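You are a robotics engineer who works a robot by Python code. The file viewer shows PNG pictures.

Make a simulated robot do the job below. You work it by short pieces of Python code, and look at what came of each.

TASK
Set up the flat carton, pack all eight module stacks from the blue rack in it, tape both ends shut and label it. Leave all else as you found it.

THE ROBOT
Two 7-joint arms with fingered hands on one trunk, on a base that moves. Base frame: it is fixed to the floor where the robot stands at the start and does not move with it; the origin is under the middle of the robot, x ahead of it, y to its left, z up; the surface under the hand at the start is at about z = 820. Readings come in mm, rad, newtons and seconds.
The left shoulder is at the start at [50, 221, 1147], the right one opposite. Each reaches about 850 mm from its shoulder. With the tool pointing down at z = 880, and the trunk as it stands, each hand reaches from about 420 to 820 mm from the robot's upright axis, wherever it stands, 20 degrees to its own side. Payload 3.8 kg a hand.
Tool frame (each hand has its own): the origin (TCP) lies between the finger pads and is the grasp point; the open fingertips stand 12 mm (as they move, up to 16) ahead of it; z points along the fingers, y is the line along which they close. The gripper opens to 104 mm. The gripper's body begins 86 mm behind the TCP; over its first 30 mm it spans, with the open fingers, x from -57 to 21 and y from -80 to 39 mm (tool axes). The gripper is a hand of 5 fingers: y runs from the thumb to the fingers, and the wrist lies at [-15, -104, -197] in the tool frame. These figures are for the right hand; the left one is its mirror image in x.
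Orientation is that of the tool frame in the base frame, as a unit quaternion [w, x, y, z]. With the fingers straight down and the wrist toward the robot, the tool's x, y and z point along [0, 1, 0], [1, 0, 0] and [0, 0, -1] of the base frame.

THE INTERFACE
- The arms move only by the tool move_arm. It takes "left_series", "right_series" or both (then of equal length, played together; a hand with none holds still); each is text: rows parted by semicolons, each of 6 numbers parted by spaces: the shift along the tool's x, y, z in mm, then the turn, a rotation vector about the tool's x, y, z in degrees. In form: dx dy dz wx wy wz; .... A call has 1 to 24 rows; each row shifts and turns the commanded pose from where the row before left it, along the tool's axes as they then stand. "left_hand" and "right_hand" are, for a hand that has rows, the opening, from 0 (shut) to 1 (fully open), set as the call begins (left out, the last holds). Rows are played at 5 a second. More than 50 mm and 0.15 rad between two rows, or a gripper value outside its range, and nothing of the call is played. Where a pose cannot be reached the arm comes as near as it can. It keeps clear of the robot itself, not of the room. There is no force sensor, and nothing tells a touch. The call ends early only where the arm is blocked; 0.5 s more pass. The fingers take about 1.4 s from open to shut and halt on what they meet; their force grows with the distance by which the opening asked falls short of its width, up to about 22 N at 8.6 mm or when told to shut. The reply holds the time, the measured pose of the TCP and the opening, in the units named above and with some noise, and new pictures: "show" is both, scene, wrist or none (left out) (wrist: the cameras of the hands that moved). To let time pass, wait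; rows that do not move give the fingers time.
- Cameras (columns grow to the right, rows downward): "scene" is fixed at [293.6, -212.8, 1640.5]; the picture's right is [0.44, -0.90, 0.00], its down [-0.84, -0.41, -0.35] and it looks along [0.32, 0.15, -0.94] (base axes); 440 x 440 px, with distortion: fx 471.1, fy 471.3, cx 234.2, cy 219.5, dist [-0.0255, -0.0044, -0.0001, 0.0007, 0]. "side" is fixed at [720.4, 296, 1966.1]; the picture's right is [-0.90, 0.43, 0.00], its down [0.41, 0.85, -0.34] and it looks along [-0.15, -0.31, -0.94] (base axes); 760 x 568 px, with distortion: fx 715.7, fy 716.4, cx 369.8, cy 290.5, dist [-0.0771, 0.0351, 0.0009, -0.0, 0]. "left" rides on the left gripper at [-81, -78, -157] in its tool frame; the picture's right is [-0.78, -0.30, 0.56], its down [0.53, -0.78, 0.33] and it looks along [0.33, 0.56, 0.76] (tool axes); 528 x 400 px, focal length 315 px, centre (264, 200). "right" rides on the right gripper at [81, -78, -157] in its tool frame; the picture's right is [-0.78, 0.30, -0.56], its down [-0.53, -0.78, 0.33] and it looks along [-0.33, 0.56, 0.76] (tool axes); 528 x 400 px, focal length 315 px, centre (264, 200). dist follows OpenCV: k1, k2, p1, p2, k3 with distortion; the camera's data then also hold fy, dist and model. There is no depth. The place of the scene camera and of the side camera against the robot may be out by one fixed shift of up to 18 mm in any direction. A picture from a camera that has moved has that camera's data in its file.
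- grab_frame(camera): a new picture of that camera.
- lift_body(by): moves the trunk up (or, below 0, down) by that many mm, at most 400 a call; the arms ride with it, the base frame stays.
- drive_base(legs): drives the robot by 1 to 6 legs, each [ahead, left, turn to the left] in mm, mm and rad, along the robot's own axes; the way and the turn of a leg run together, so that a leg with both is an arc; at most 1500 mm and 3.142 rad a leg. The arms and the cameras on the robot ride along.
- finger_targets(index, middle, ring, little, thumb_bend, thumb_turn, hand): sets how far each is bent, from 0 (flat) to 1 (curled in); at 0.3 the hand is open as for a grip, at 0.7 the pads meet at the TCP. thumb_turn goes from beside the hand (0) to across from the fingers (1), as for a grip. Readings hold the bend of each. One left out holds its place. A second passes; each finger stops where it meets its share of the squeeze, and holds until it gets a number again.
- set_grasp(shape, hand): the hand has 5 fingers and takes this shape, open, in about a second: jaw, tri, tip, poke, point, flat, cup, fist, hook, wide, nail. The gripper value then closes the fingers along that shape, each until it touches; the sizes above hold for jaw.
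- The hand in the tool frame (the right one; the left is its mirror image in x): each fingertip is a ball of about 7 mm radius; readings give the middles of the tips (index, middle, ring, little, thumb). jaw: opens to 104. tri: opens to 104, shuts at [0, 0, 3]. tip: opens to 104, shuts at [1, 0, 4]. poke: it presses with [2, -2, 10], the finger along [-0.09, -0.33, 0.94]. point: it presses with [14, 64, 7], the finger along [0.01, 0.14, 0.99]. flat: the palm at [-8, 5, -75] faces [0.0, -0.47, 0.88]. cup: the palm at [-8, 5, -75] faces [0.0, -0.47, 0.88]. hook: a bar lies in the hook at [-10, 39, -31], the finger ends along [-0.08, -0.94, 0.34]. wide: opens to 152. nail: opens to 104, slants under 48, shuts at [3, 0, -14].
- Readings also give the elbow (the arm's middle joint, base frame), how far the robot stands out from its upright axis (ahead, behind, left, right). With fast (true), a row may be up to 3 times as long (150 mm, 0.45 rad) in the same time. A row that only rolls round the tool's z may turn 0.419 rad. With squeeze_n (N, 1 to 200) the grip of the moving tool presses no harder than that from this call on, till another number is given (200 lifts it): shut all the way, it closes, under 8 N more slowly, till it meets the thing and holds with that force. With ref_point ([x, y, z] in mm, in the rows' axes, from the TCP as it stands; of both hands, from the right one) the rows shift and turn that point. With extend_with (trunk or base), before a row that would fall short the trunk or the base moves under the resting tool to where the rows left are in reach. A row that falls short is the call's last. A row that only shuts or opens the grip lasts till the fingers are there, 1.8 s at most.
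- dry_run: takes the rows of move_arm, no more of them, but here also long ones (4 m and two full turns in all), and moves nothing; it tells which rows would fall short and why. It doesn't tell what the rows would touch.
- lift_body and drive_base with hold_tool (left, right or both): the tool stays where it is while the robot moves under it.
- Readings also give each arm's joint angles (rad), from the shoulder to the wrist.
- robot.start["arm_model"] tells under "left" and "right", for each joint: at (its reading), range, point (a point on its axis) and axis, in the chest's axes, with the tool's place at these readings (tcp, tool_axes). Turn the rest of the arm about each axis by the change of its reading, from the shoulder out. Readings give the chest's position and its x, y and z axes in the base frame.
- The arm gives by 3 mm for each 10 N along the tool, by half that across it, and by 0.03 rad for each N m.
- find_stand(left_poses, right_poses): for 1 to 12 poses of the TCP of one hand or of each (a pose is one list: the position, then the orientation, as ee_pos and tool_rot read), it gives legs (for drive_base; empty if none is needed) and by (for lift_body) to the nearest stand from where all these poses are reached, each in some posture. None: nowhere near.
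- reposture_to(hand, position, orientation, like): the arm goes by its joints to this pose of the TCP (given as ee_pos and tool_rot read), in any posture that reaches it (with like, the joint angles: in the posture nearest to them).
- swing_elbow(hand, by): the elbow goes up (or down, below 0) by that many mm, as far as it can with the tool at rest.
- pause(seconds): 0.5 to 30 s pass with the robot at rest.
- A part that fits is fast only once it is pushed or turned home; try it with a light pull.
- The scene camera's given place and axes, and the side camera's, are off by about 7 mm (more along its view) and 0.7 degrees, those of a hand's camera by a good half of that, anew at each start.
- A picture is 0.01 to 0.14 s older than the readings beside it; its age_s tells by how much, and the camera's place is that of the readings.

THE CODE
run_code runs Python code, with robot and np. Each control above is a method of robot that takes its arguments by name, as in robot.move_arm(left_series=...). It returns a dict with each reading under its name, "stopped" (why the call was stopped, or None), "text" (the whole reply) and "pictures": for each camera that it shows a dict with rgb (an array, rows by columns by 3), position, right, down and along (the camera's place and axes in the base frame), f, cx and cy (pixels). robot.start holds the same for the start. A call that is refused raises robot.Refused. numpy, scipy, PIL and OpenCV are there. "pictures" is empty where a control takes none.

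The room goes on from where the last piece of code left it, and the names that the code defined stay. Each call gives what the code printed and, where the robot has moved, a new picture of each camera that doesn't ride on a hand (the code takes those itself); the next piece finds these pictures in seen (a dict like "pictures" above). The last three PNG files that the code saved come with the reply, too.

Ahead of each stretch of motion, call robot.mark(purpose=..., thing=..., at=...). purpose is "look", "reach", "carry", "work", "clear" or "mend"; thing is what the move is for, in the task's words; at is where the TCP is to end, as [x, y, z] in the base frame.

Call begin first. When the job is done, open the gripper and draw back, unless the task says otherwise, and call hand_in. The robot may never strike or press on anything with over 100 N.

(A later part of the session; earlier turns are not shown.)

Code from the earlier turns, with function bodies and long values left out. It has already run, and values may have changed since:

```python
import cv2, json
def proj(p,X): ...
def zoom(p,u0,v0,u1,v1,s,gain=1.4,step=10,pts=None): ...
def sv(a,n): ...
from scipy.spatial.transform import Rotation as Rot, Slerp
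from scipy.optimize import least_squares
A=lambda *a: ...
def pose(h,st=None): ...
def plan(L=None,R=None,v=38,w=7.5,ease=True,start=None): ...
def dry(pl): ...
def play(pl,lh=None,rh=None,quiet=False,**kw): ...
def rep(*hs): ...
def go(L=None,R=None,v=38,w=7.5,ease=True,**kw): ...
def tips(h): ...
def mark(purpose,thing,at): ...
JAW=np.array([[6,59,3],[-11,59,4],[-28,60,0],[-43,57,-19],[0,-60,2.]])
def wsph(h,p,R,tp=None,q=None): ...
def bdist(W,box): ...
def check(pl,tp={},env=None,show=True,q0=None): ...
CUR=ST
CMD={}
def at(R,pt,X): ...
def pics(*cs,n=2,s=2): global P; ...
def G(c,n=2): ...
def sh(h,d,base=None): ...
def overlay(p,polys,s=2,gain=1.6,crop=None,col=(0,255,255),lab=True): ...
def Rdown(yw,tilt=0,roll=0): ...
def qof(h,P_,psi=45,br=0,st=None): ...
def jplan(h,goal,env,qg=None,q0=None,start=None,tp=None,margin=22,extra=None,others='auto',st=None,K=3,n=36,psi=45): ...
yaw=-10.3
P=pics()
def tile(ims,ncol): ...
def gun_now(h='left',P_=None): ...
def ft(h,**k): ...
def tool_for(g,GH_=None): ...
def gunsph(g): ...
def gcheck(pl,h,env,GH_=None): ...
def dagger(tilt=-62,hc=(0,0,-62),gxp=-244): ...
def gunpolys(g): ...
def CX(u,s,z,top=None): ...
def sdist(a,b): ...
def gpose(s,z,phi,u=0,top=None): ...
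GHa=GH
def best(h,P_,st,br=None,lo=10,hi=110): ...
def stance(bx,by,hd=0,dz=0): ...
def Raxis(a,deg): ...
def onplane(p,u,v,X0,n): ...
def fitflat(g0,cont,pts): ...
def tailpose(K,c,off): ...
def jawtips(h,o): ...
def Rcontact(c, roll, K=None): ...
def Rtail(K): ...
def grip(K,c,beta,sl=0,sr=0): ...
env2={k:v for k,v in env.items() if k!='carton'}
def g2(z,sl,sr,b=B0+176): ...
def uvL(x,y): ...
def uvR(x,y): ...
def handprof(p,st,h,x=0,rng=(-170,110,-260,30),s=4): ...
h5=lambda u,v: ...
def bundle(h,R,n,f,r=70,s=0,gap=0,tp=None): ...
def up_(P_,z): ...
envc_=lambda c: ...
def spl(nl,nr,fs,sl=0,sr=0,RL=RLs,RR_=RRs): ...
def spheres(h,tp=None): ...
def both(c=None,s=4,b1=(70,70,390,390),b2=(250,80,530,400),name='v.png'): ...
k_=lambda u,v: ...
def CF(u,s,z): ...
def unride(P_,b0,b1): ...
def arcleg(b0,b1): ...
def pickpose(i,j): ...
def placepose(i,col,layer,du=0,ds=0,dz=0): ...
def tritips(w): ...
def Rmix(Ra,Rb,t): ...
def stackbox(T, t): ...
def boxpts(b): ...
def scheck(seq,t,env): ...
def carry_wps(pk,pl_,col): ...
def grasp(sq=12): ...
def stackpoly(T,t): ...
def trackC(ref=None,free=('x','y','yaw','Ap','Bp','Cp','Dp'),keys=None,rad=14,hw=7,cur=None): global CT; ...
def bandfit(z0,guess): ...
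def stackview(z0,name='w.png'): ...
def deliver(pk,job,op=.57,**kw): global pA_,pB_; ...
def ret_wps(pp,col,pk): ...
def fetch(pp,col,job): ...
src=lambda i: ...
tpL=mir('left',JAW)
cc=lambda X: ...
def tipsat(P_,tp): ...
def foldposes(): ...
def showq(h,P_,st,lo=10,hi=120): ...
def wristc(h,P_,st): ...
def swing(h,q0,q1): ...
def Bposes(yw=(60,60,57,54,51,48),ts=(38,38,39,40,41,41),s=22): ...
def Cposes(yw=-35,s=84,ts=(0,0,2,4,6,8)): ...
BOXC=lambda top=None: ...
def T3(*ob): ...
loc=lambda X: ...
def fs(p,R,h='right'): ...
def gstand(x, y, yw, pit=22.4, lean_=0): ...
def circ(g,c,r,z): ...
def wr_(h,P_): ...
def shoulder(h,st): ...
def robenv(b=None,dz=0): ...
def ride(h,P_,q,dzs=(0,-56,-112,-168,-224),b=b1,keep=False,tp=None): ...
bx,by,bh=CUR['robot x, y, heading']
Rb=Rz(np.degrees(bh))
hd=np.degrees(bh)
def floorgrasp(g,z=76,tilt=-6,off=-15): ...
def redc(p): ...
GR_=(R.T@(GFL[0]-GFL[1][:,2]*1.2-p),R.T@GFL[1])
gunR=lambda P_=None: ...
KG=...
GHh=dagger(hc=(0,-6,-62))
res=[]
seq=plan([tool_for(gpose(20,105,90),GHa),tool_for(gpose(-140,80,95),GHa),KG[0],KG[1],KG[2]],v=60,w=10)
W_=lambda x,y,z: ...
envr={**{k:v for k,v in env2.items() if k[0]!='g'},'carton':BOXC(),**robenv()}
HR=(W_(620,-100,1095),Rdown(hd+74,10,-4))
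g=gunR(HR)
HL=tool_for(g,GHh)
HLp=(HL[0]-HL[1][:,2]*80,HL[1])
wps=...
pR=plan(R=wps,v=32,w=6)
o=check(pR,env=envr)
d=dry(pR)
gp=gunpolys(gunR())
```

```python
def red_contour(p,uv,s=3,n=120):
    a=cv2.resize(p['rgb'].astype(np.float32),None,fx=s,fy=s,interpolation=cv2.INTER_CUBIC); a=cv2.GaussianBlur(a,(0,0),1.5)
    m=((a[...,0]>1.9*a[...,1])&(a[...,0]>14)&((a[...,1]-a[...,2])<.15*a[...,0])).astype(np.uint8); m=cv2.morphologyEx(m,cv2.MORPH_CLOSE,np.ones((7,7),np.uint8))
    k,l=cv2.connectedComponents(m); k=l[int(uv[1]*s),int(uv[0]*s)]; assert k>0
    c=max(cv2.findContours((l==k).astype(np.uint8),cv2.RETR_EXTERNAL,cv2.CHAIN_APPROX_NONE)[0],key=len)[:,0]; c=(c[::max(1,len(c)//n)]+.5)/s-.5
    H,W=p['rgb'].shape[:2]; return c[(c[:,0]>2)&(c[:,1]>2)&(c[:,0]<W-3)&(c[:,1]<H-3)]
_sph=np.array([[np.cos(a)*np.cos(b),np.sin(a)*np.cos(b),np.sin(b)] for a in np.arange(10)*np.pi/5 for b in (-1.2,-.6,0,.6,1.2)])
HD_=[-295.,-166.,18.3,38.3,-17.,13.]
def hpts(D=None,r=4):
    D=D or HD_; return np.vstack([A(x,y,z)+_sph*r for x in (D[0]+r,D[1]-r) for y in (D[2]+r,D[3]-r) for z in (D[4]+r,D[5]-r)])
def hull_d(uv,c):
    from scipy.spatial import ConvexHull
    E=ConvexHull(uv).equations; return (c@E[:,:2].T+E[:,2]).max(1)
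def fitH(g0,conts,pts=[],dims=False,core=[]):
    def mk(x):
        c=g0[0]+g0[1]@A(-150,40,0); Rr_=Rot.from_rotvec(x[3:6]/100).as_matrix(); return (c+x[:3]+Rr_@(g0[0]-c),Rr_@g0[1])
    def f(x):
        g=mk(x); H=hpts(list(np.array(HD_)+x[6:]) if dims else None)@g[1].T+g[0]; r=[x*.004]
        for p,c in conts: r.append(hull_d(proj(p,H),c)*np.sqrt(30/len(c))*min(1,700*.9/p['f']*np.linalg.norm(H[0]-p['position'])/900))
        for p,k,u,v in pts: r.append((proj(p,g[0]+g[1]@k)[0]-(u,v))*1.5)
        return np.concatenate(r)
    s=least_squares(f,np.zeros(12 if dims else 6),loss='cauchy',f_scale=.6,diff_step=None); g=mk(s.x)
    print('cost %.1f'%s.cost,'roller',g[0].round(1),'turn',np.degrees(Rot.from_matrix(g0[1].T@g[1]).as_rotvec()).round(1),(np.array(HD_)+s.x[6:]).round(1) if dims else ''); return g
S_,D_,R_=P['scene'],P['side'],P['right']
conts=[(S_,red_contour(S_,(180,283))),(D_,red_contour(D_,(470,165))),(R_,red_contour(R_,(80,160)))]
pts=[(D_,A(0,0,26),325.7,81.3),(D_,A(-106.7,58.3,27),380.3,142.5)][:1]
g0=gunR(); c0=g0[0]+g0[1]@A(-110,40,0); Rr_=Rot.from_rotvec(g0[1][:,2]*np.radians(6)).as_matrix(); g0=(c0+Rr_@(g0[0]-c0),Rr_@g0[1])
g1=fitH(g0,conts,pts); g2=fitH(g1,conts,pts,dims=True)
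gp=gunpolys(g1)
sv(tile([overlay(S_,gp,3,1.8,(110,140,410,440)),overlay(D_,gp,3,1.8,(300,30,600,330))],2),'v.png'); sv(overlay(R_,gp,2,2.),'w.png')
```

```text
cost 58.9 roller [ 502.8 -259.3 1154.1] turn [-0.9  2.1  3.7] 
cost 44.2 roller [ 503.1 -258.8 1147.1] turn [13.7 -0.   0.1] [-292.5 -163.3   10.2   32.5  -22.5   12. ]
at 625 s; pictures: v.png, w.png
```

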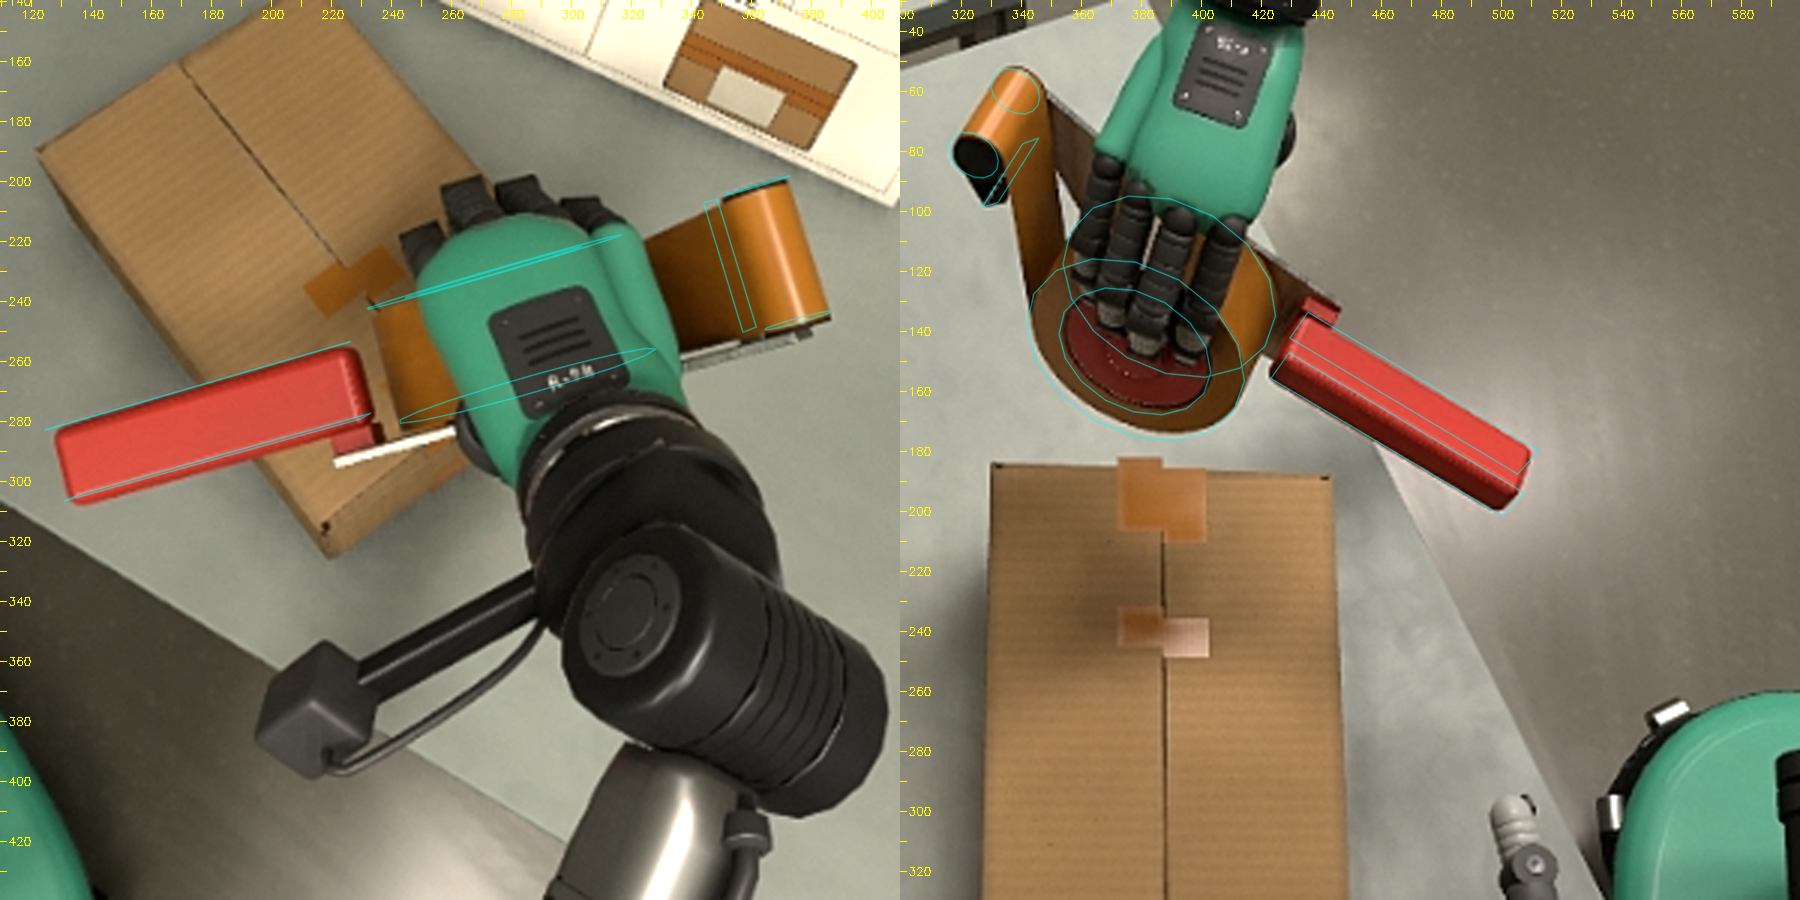

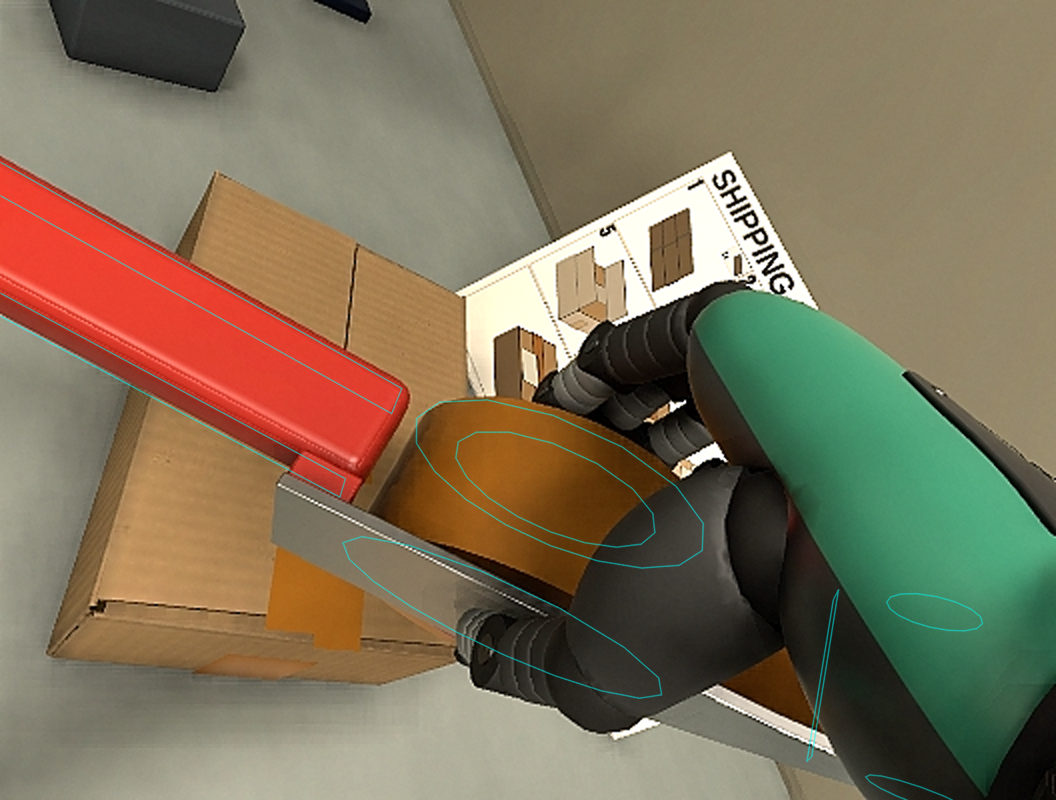

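```python
p,R=pose('right'); GR_=(R.T@(g1[0]-p),R.T@g1[1])
GHh=dagger(hc=(0,-4,-61)); HL=tool_for(g1,GHh); HLp=(HL[0]-HL[1][:,2]*85,HL[1]); print(HL[0],HLp[0]); showq('left',HL,CUR); showq('left',HLp,CUR)
tpO=tpL.copy(); tpO[4]=[4,-79,-8]
Wr=np.vstack([wsph('right',*pose('right'),None,np.array(CUR['right_joint angles']))[0],gunsph(g1)])
qg,mg=qof('left',HLp,75,0); print(qg,mg)
wp=jplan('left',HLp,envr,qg=qg,tp=tpO,margin=28,others=Wr)
pl=plan(wp,v=40,w=8); qs=check(pl,dict(left=tpO),envr); print([w[0].round().tolist() for w in wp]); print(np.array(qs['left'])[::4].round(2))
p2=plan([HL],v=15,start={'left':HLp}); print(dry({'left':pl['left']+p2['left']}))
print([round(sdist(wsph('left',*w,tpO)[0],Wr)[0]) for w in pl['left']+p2['left']])
```

```text
[ 363.95  -98.92 1005.35] [ 363.25  -71.11 1085.67]
    br0 m0.81 psi 84 [1.59, 0.41, -1.29, 1.38, 2.05, -1.16, -1.23] | br1 m0.84 psi 99 [1.78, 0.43, -1.57, 1.38, -0.84, 1.03, 1.82]
    br0 m0.74 psi 84 [1.71, 0.47, -1.24, 1.43, 2.13, -1.25, -1.14] | br1 m0.90 psi105 [2.0, 0.5, -1.64, 1.43, -0.66, 1.09, 1.84]
[ 1.6   0.43 -1.08  1.43  1.99 -1.34 -1.09] 0.666225857245953
jplan left len 330 mm 153 deg clear short by 0 min 28 qg [ 1.6   0.43 -1.08  1.43  1.99 -1.34 -1.09]
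left 20 rows, ik err 0.2 q [ 1.49  0.36 -0.9   1.43  1.84 -1.45 -1.05] {}
hand-hand 50 at row 14
[[513.0, 105.0, 1229.0], [483.0, 67.0, 1210.0], [454.0, 35.0, 1188.0], [426.0, 5.0, 1166.0], [400.0, -23.0, 1143.0], [378.0, -49.0, 1116.0], [363.0, -71.0, 1086.0]]
[[ 0.9   1.42 -0.45  2.08  1.38 -0.33  1.72]
 [ 1.02  1.15 -0.52  2.01  1.69 -0.51  0.82]
 [ 1.11  0.88 -0.55  1.88  1.84 -0.79  0.15]
 [ 1.24  0.65 -0.64  1.71  1.88 -1.08 -0.36]
 [ 1.39  0.46 -0.78  1.53  1.87 -1.33 -0.8 ]]
every row is in reach
[267, 247, 228, 210, 194, 173, 152, 131, 113, 97, 81, 68, 60, 56, 51, 52, 48, 44, 42, 43, 40, 39, 32, 24, 15, 3, -2]
at 627 s; pictures: scene, side
```

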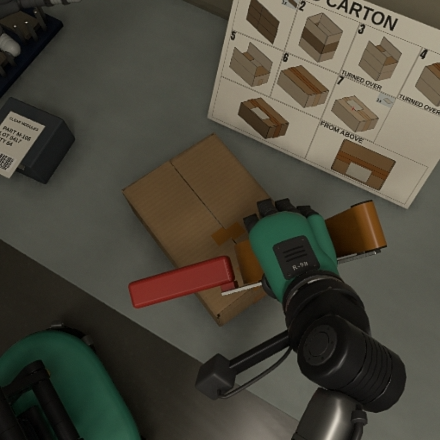

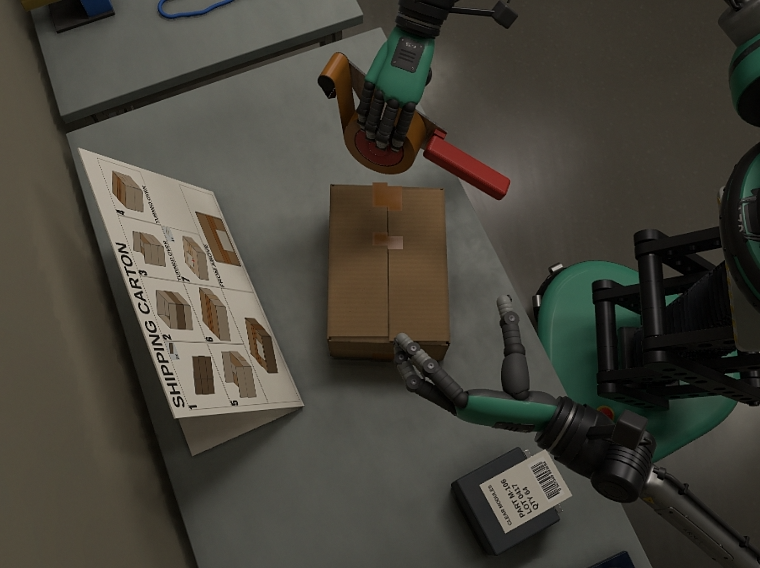

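```python
mark('mend','tape gun',HL[0])
r=ft('left',thumb_bend=0.0)
r=play(pl); rep('right'); print(np.round(CUR['left_fingertips']).tolist())
pics(); print(redc(P['right'])); gp=gunpolys(gunR())
sv(tile([overlay(P['left'],gp,2,1.8),overlay(P['right'],gp,2,1.8)],2),'w.png')
```

```text
None []
left t=629.3 pos [ 543.8  147.9 1243.7] err [ 0.25 -0.43  0.18] rot err [-0.02  0.21 -0.33] w 120.9 bend [0.3, 0.3, 0.3, 0.3, 0.04, 0.97] q [ 0.88  1.47 -0.43  2.08  1.35 -0.32  1.85]
[[-6.0, 59.0, 3.0], [11.0, 59.0, 4.0], [27.0, 60.0, -0.0], [43.0, 57.0, -20.0], [-0.0, -77.0, -6.0]]
left t=633.6 pos [ 364.2  -70.5 1086.8] err [0.95 0.61 1.13] rot err [ 0.05  0.23 -0.15] w 120.9 bend [0.3, 0.3, 0.3, 0.3, 0.04, 0.97] q [ 1.46  0.34 -0.86  1.43  1.8  -1.48 -1.04]
right t=633.6 pos [ 443.1 -171.7 1093.9] err [ 0.4   0.19 -1.1 ] rot err [ 0.25  0.07 -0.05] w 44.6 bend [0.52, 0.51, 0.53, 0.55, 0.55, 1.0] q [-0.98  2.53  1.19  1.18  2.55 -1.02 -0.97]
[[-6.0, 59.0, 3.0], [11.0, 59.0, 4.0], [27.0, 60.0, -0.0], [43.0, 57.0, -20.0], [-0.0, -77.0, -6.0]]
[ 143.3  196.3 7119.3]
at 634 s; pictures: scene, side
```

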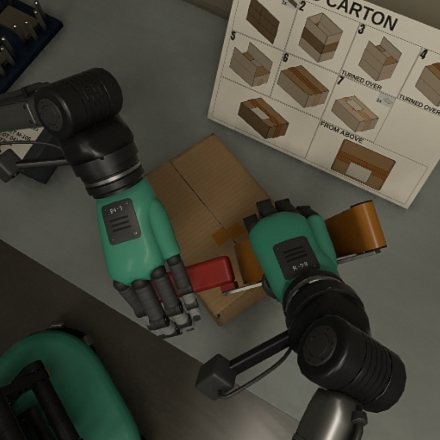

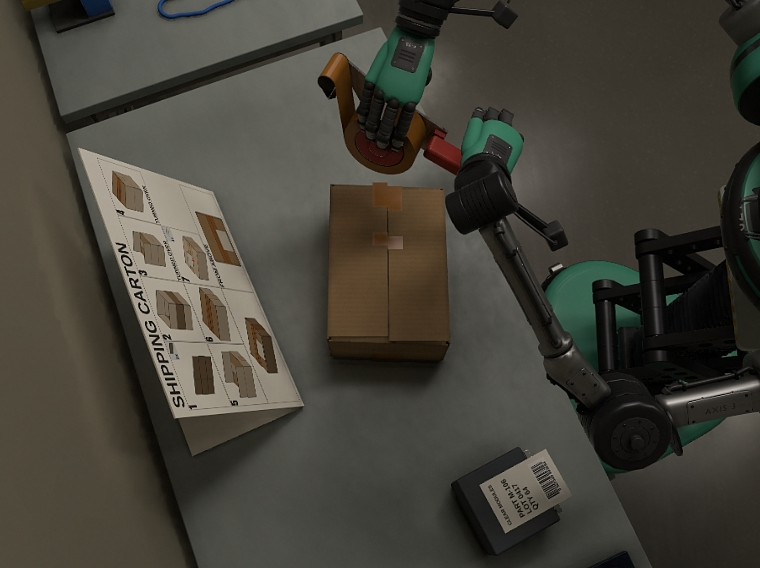

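View /workdir/runs/start0/w.png

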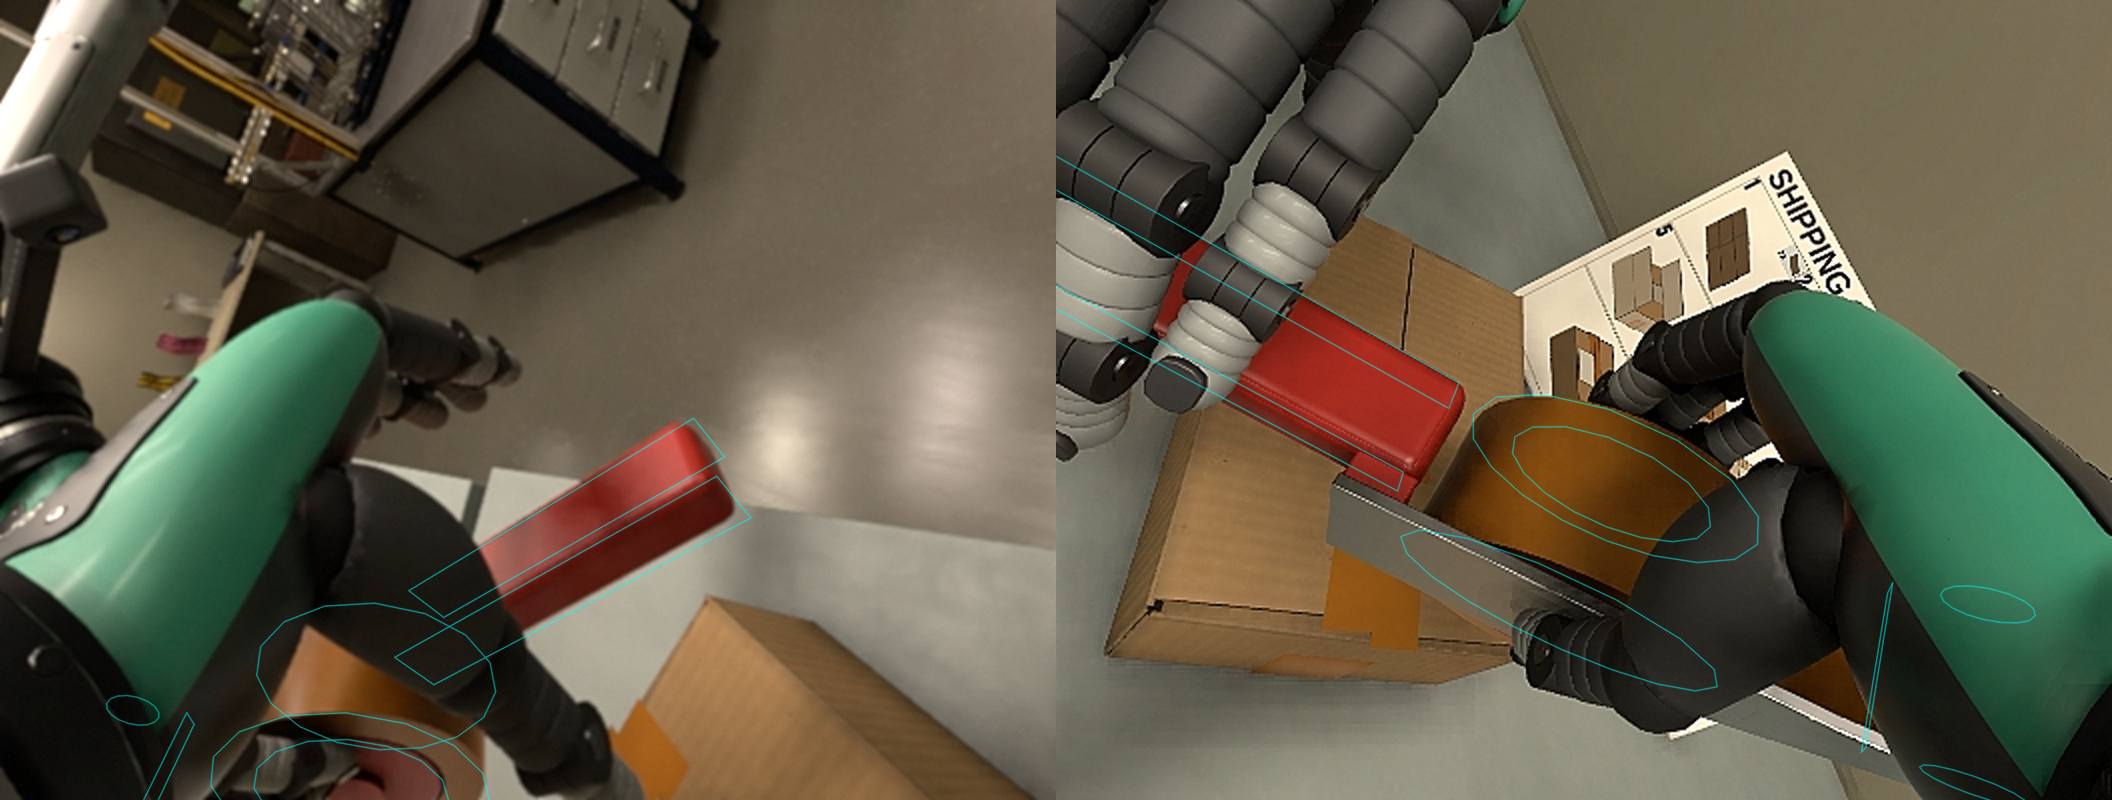

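```python
r=play(plan([HL],v=15))
for k in range(3):
    r=ft('left',index=1.0,middle=1.0,ring=1.0,little=1.0)
    b=CUR['left_bend']
    if min(b[:3])>.95: break
rep('right'); print(np.round(CUR['right_fingertips']).tolist())
pics(); gp=gunpolys(gunR())
sv(tile([overlay(P['left'],gp,2,1.8),overlay(P['right'],gp,2,1.8)],2),'w.png')
```

```text
left t=635.5 pos [ 364.5  -98.7 1006.6] err [0.55 0.22 1.25] rot err [ 0.1   0.33 -0.16] w 120.9 bend [0.3, 0.3, 0.3, 0.3, 0.03, 0.97] q [ 1.33  0.29 -0.92  1.38  1.72 -1.38 -1.15]
None []
left t=636.8 pos [ 364.3  -98.5 1006.5] err [0.35 0.42 1.15] rot err [ 0.26  0.11 -0.23] w 79.4 bend [0.6, 0.68, 0.67, 0.64, 0.03, 0.97] q [ 1.34  0.29 -0.92  1.38  1.72 -1.39 -1.15]
[[-8.0, 15.0, 6.0], [11.0, 15.0, -2.0], [28.0, 14.0, -2.0], [45.0, 13.0, -9.0], [0.0, -77.0, -7.0]]
None []
left t=638.3 pos [ 364.6  -98.4 1006.7] err [0.65 0.52 1.35] rot err [ 0.05  0.23 -0.15] w 51.7 bend [0.78, 0.89, 0.87, 0.6, 0.0, 1.0] q [ 1.33  0.29 -0.92  1.38  1.72 -1.39 -1.15]
[[-5.0, -12.0, -9.0], [10.0, -20.0, -35.0], [22.0, -23.0, -35.0], [45.0, 21.0, -10.0], [2.0, -78.0, -8.0]]
None []
left t=639.6 pos [ 364.1  -98.8 1006.6] err [0.15 0.12 1.25] rot err [ 0.47 -0.01 -0.31] w 47.3 bend [0.84, 0.95, 0.93, 0.78, 0.01, 1.0] q [ 1.34  0.29 -0.92  1.37  1.72 -1.39 -1.16]
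[[-4.0, -18.0, -24.0], [9.0, -15.0, -49.0], [23.0, -20.0, -49.0], [35.0, -10.0, -20.0], [6.0, -77.0, -7.0]]
right t=639.6 pos [ 444.  -171.2 1094.4] err [ 1.3   0.69 -0.6 ] rot err [0.33 0.27 0.07] w 44.5 bend [0.51, 0.51, 0.53, 0.55, 0.55, 1.0] q [-0.98  2.54  1.19  1.17  2.56 -1.02 -0.97]
[[6.0, 31.0, 4.0], [-11.0, 31.0, 4.0], [-27.0, 30.0, -1.0], [-43.0, 28.0, -12.0], [1.0, -32.0, 3.0]]
at 640 s; pictures: scene, side
```

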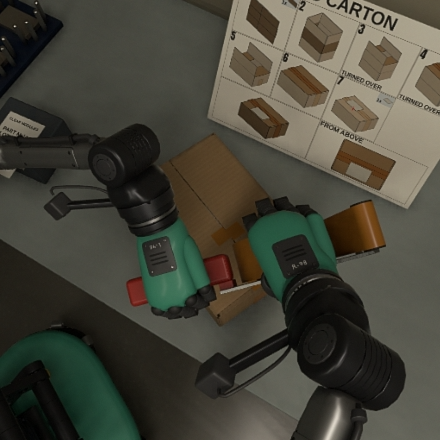

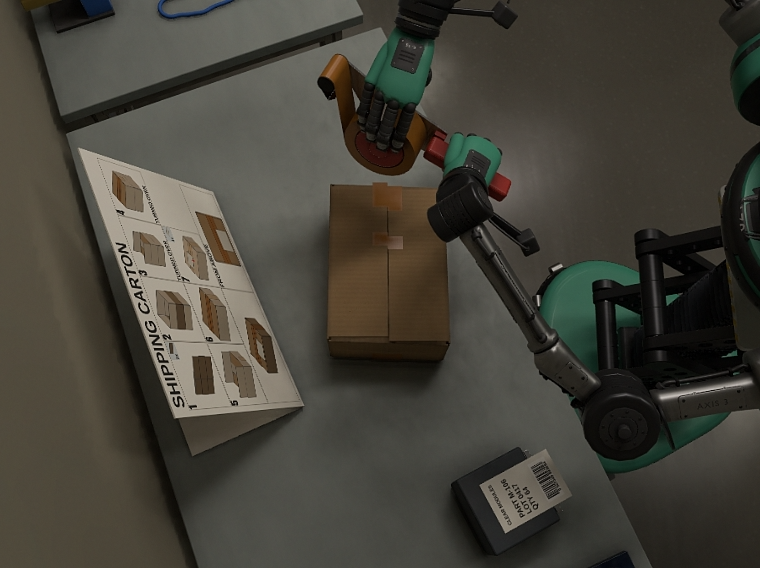

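View /workdir/runs/start0/w.png

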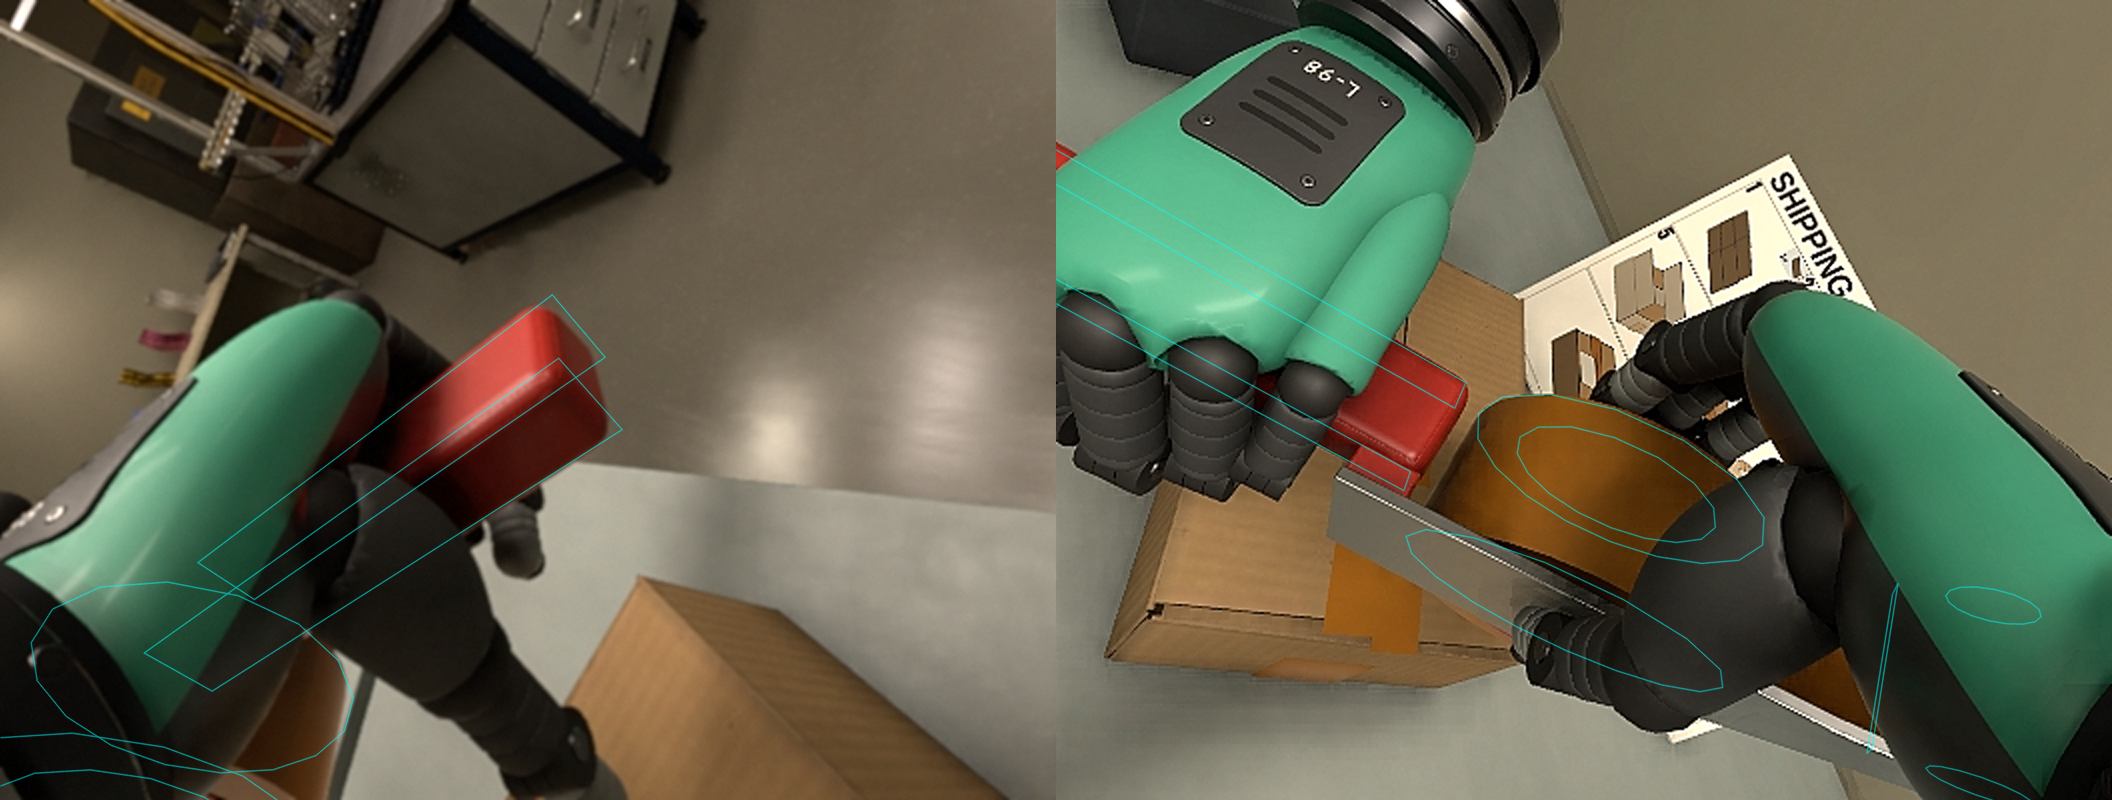

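```python
for k in range(3):
    b0_=np.array(CUR['left_bend'][:4]); r=ft('left',index=1.0,middle=1.0,ring=1.0,little=1.0); b=np.array(CUR['left_bend'][:4])
    if b[:3].min()>.955 or np.abs(b-b0_).max()<.012: break
rep('right'); print(np.round(CUR['right_fingertips']).tolist())
pics(); gp=gunpolys(gunR()); print(((tips('left')-gunR()[0])@gunR()[1]).round().tolist())
sv(tile([overlay(P['left'],gp,2,1.8),overlay(P['right'],gp,2,1.8)],2),'w.png')
```

```text
None []
left t=640.5 pos [ 363.8  -99.  1006.1] err [-0.15 -0.08  0.75] rot err [ 0.26 -0.23 -0.69] w 49.1 bend [0.89, 0.96, 0.94, 0.8, 0.06, 1.0] q [ 1.34  0.28 -0.92  1.37  1.72 -1.39 -1.16]
[[-5.0, -19.0, -35.0], [11.0, -14.0, -50.0], [24.0, -18.0, -54.0], [34.0, -14.0, -25.0], [6.0, -73.0, -5.0]]
None []
left t=641.4 pos [ 363.8  -99.1 1006. ] err [-0.15 -0.18  0.65] rot err [ 0.47 -0.39 -1.03] w 58.9 bend [0.92, 0.96, 0.95, 0.82, 0.0, 1.0] q [ 1.34  0.28 -0.92  1.37  1.72 -1.4  -1.17]
[[-4.0, -15.0, -44.0], [9.0, -13.0, -51.0], [24.0, -18.0, -54.0], [33.0, -16.0, -29.0], [22.0, -77.0, -12.0]]
None []
left t=642.3 pos [ 362.4  -99.  1006.2] err [-1.55 -0.08  0.85] rot err [ 0.21 -0.37 -0.93] w 65.1 bend [0.96, 0.97, 0.95, 0.82, 0.0, 1.0] q [ 1.34  0.28 -0.92  1.37  1.72 -1.39 -1.17]
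[[-5.0, -11.0, -52.0], [9.0, -14.0, -52.0], [23.0, -18.0, -54.0], [33.0, -15.0, -28.0], [14.0, -76.0, -8.0]]
right t=642.3 pos [ 443.7 -170.9 1093.9] err [ 1.    0.99 -1.1 ] rot err [0.16 0.21 0.2 ] w 44.6 bend [0.51, 0.51, 0.53, 0.55, 0.55, 1.0] q [-0.98  2.54  1.19  1.17  2.56 -1.02 -0.97]
[[6.0, 31.0, 4.0], [-11.0, 31.0, 4.0], [-27.0, 30.0, -0.0], [-43.0, 29.0, -12.0], [0.0, -32.0, 3.0]]
[[-248.0, 38.0, -3.0], [-234.0, 39.0, -1.0], [-220.0, 38.0, 4.0], [-210.0, 60.0, -11.0], [-228.0, 106.0, 34.0]]
at 642 s; pictures: scene, side
```

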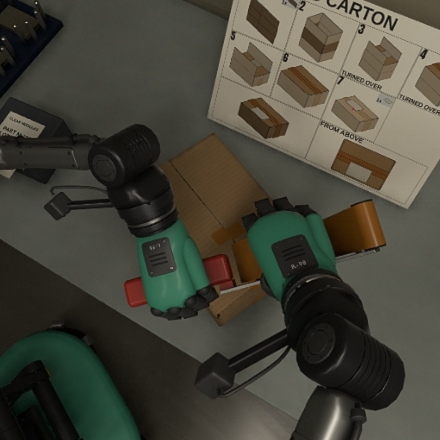

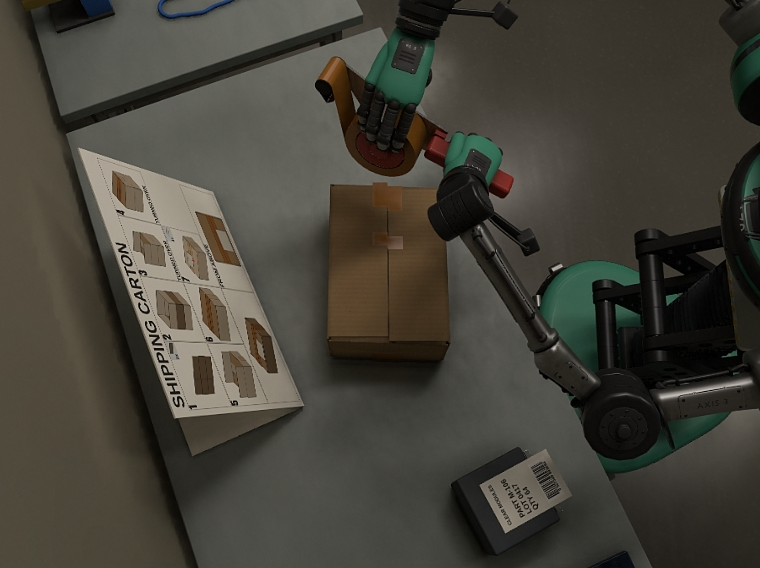

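View /workdir/runs/start0/w.png

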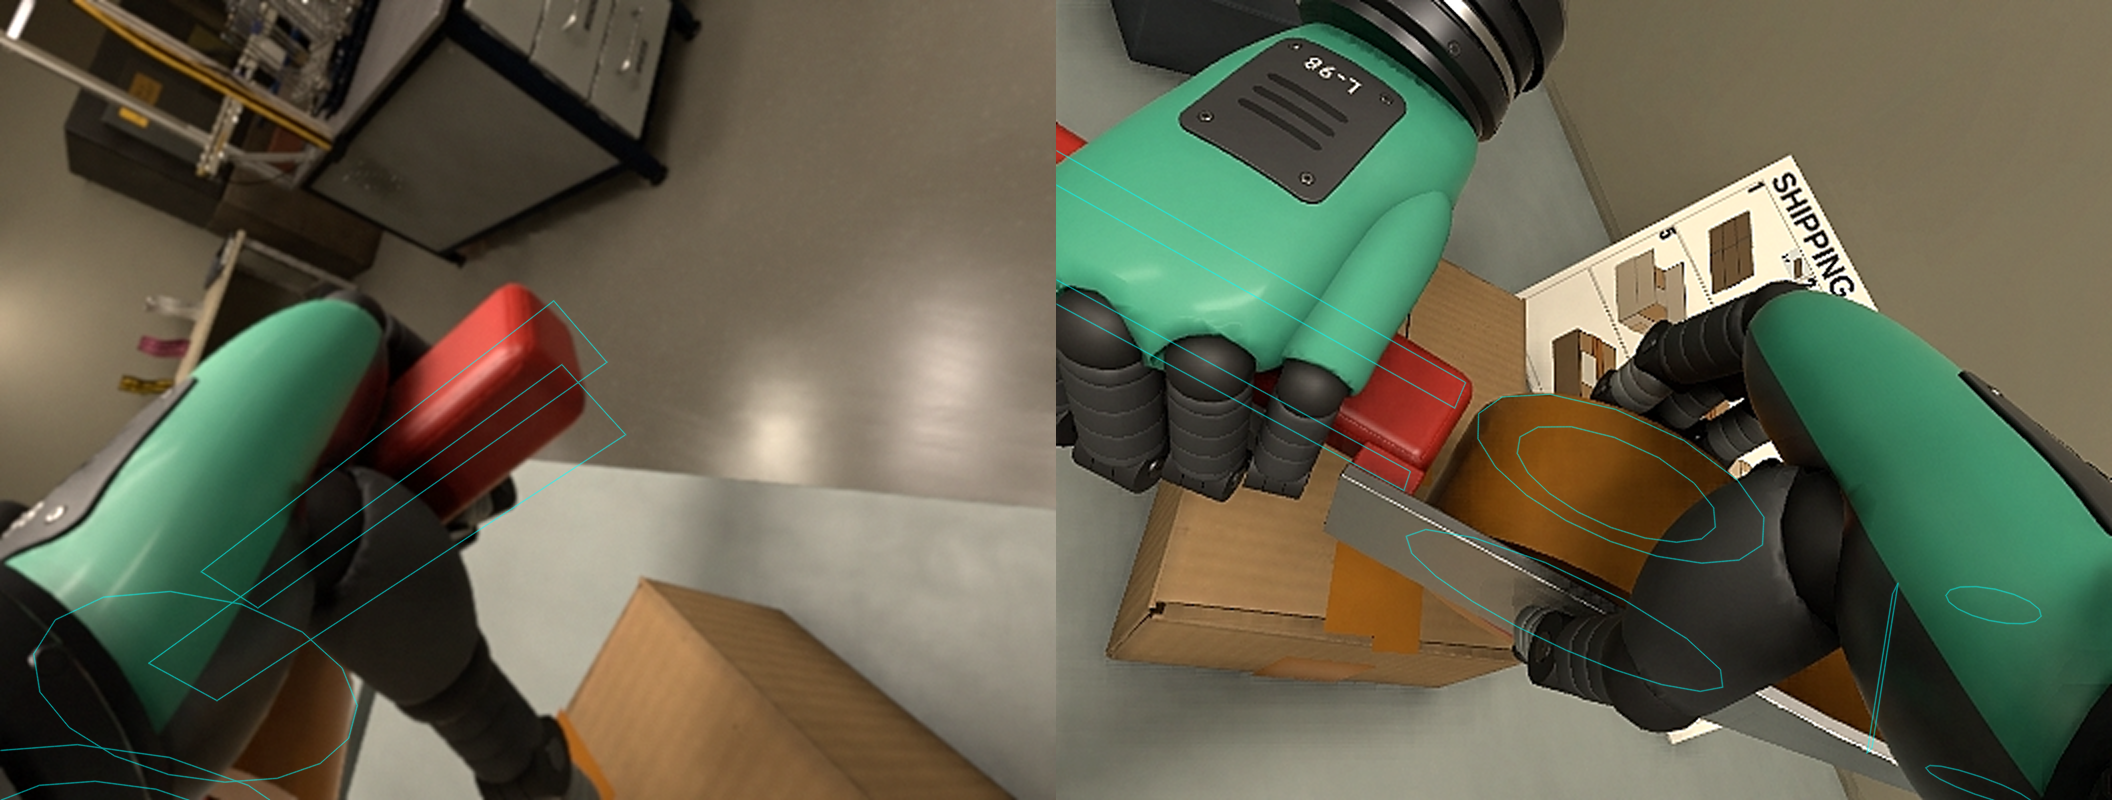

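```python
r=ft('left',index=1.0,middle=1.0,ring=1.0,little=1.0)
def butt(n=1):
    x=G('left',n)['rgb'].astype(np.float32); m=np.clip((x[...,0]-1.8*x[...,1])/20,0,1)[115:235,215:320]; Y,X=np.mgrid[:m.shape[0],:m.shape[1]]
    return A((m*X).sum()/m.sum(),(m*Y).sum()/m.sum(),m.sum()).round(1)
B0=butt(); pa=G('left',1); e0=[pose(h)[0]-CMD[h][0] for h in('left','right')]; gx=gunR()[1][:,0]; l0=CMD['left']
go([sh('left',-gx*7)],v=3.5,ease=False); rep('right')
B1=butt(); pb=G('left',1); e1=[pose(h)[0]-CMD[h][0] for h in('left','right')]
print(B0,B1,[round((b-a)@gx,1) for a,b in zip(e0,e1)],np.round(CUR['left_fingertips']).tolist(),np.round(CUR['right_fingertips']).tolist())
sv(tile([zoom(pa,180,120,340,280,5,1.8),zoom(pb,180,120,340,280,5,1.8),zoom(G('right',1),100,120,400,360,3.3,1.8)],3),'w.png')
```

```text
None []
left t=643.2 pos [ 362.4  -99.1 1006.2] err [-1.55 -0.18  0.85] rot err [-0.2  -0.7  -1.03] w 68.1 bend [0.98, 0.97, 0.96, 0.83, 0.0, 1.0] q [ 1.34  0.29 -0.92  1.38  1.71 -1.39 -1.17]
[[-5.0, -9.0, -55.0], [10.0, -10.0, -54.0], [23.0, -17.0, -56.0], [34.0, -15.0, -32.0], [22.0, -73.0, -9.0]]
left t=643.9 pos [ 360.9  -95.2 1005.9] err [ 1.18 -1.54  2.41] rot err [ 0.36 -0.32 -0.94] w 68.2 bend [0.98, 0.98, 0.96, 0.83, 0.05, 1.0] q [ 1.33  0.3  -0.92  1.4   1.72 -1.39 -1.15]
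right t=643.9 pos [ 441.2 -167.  1092.8] err [-1.5   4.89 -2.2 ] rot err [0.37 0.47 0.59] w 44.5 bend [0.51, 0.51, 0.53, 0.55, 0.55, 1.0] q [-0.98  2.53  1.19  1.18  2.56 -1.02 -0.97]
[  31.8   71.1 4619.8] [  31.3   71.1 4628.3] [np.float64(3.1), np.float64(-3.1)] [[-6.0, -9.0, -55.0], [9.0, -10.0, -53.0], [23.0, -17.0, -56.0], [34.0, -16.0, -31.0], [21.0, -73.0, -9.0]] [[7.0, 32.0, 4.0], [-11.0, 31.0, 4.0], [-27.0, 30.0, -0.0], [-43.0, 29.0, -12.0], [1.0, -31.0, 4.0]]
at 644 s; pictures: scene, side
```

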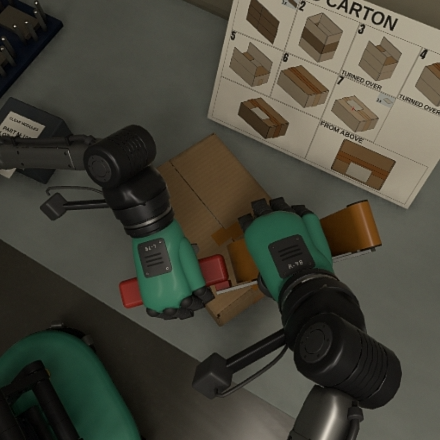

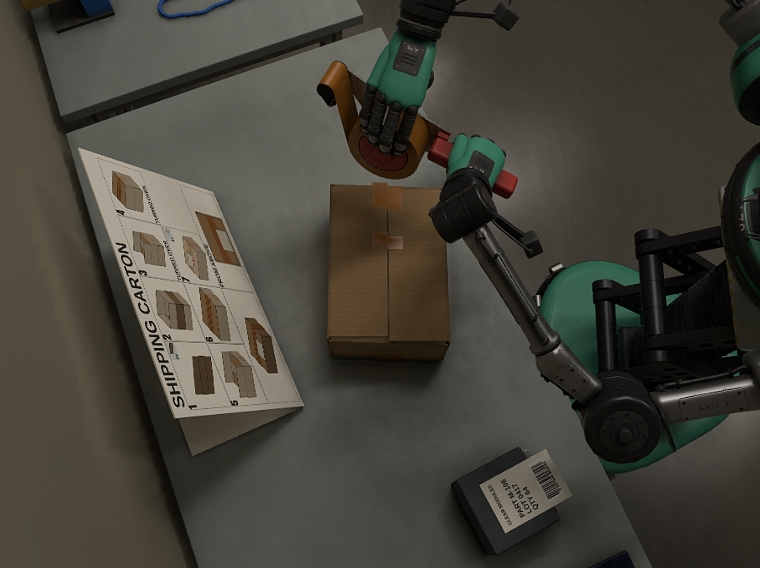

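View /workdir/runs/start0/w.png

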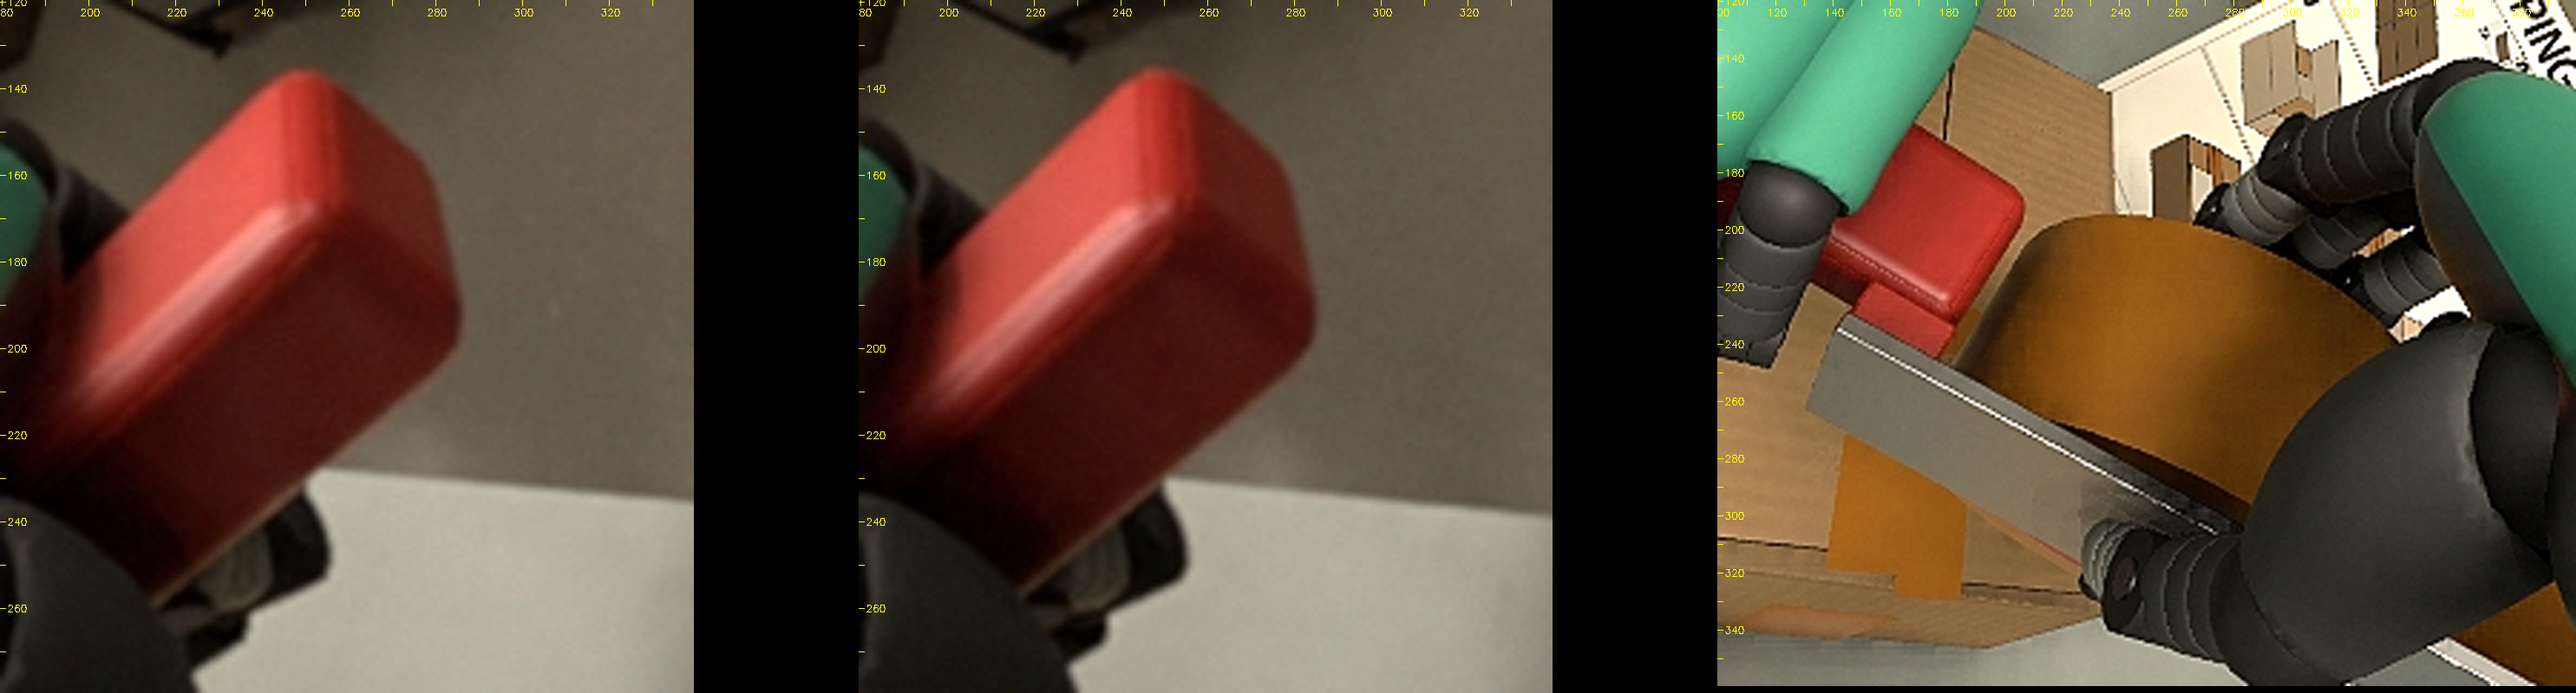

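```python
r0=CMD['right']; a=pose('right')
play({'right':[(a[0],r0[1])]},rh=.85); rep('left')
B2=butt(); print(B1,B2,np.round(CUR['left_fingertips']).tolist())
if np.abs(B2[:2]-B1[:2]).max()<8:
    r0=CMD['right']; pl=plan(R=[(r0[0]-r0[1][:,2]*40,r0[1]),(r0[0]-r0[1][:,2]*85-r0[1][:,1]*0+r0[1][:,0]*8,r0[1])],v=[16,24]); d=dry(pl); print(d)
    if 'every' in d: mark('clear','tape gun',pl['right'][-1][0]); play(pl)
print(butt()); pics(n=2); gp=gunpolys(gun_now()); GH=GHa; gp=gunpolys(gun_now())
sv(tile([overlay(P['scene'],gp,3,1.8,(110,140,410,440)),overlay(P['side'],gp,3,1.8,(300,30,600,330))],2),'v.png'); sv(overlay(P['right'],gp,2,1.8),'w.png')
```

```text
right t=644.6 pos [ 440.9 -166.8 1092.7] err [-0.3  0.2 -0.1] rot err [ 0.08 -0.    0.18] w 51.6 bend [0.49, 0.49, 0.51, 0.54, 0.51, 1.0] q [-0.97  2.53  1.18  1.2   2.55 -1.   -0.96]
left t=644.6 pos [ 359.5  -92.9 1002. ] err [-0.22  0.76 -1.49] rot err [ 0.57  0.15 -0.6 ] w 68.2 bend [0.99, 0.98, 0.96, 0.83, 0.05, 1.0] q [ 1.32  0.3  -0.92  1.41  1.72 -1.39 -1.15]
[  31.3   71.1 4628.3] [  29.1   68.  4653.4] [[-6.0, -9.0, -56.0], [9.0, -10.0, -53.0], [23.0, -17.0, -56.0], [33.0, -15.0, -31.0], [21.0, -73.0, -9.0]]
every row is in reach
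right t=646.9 pos [ 420.6 -167.6 1175.9] err [-0.42 -0.03  0.14] rot err [0.01 0.15 0.18] w 89.0 bend [0.36, 0.36, 0.36, 0.37, 0.36, 0.98] q [-0.86  2.53  1.25  1.14  2.53 -1.16 -0.88]
[  27.5   65.5 4335.3]
at 647 s; pictures: scene, side, v.png, w.png
```

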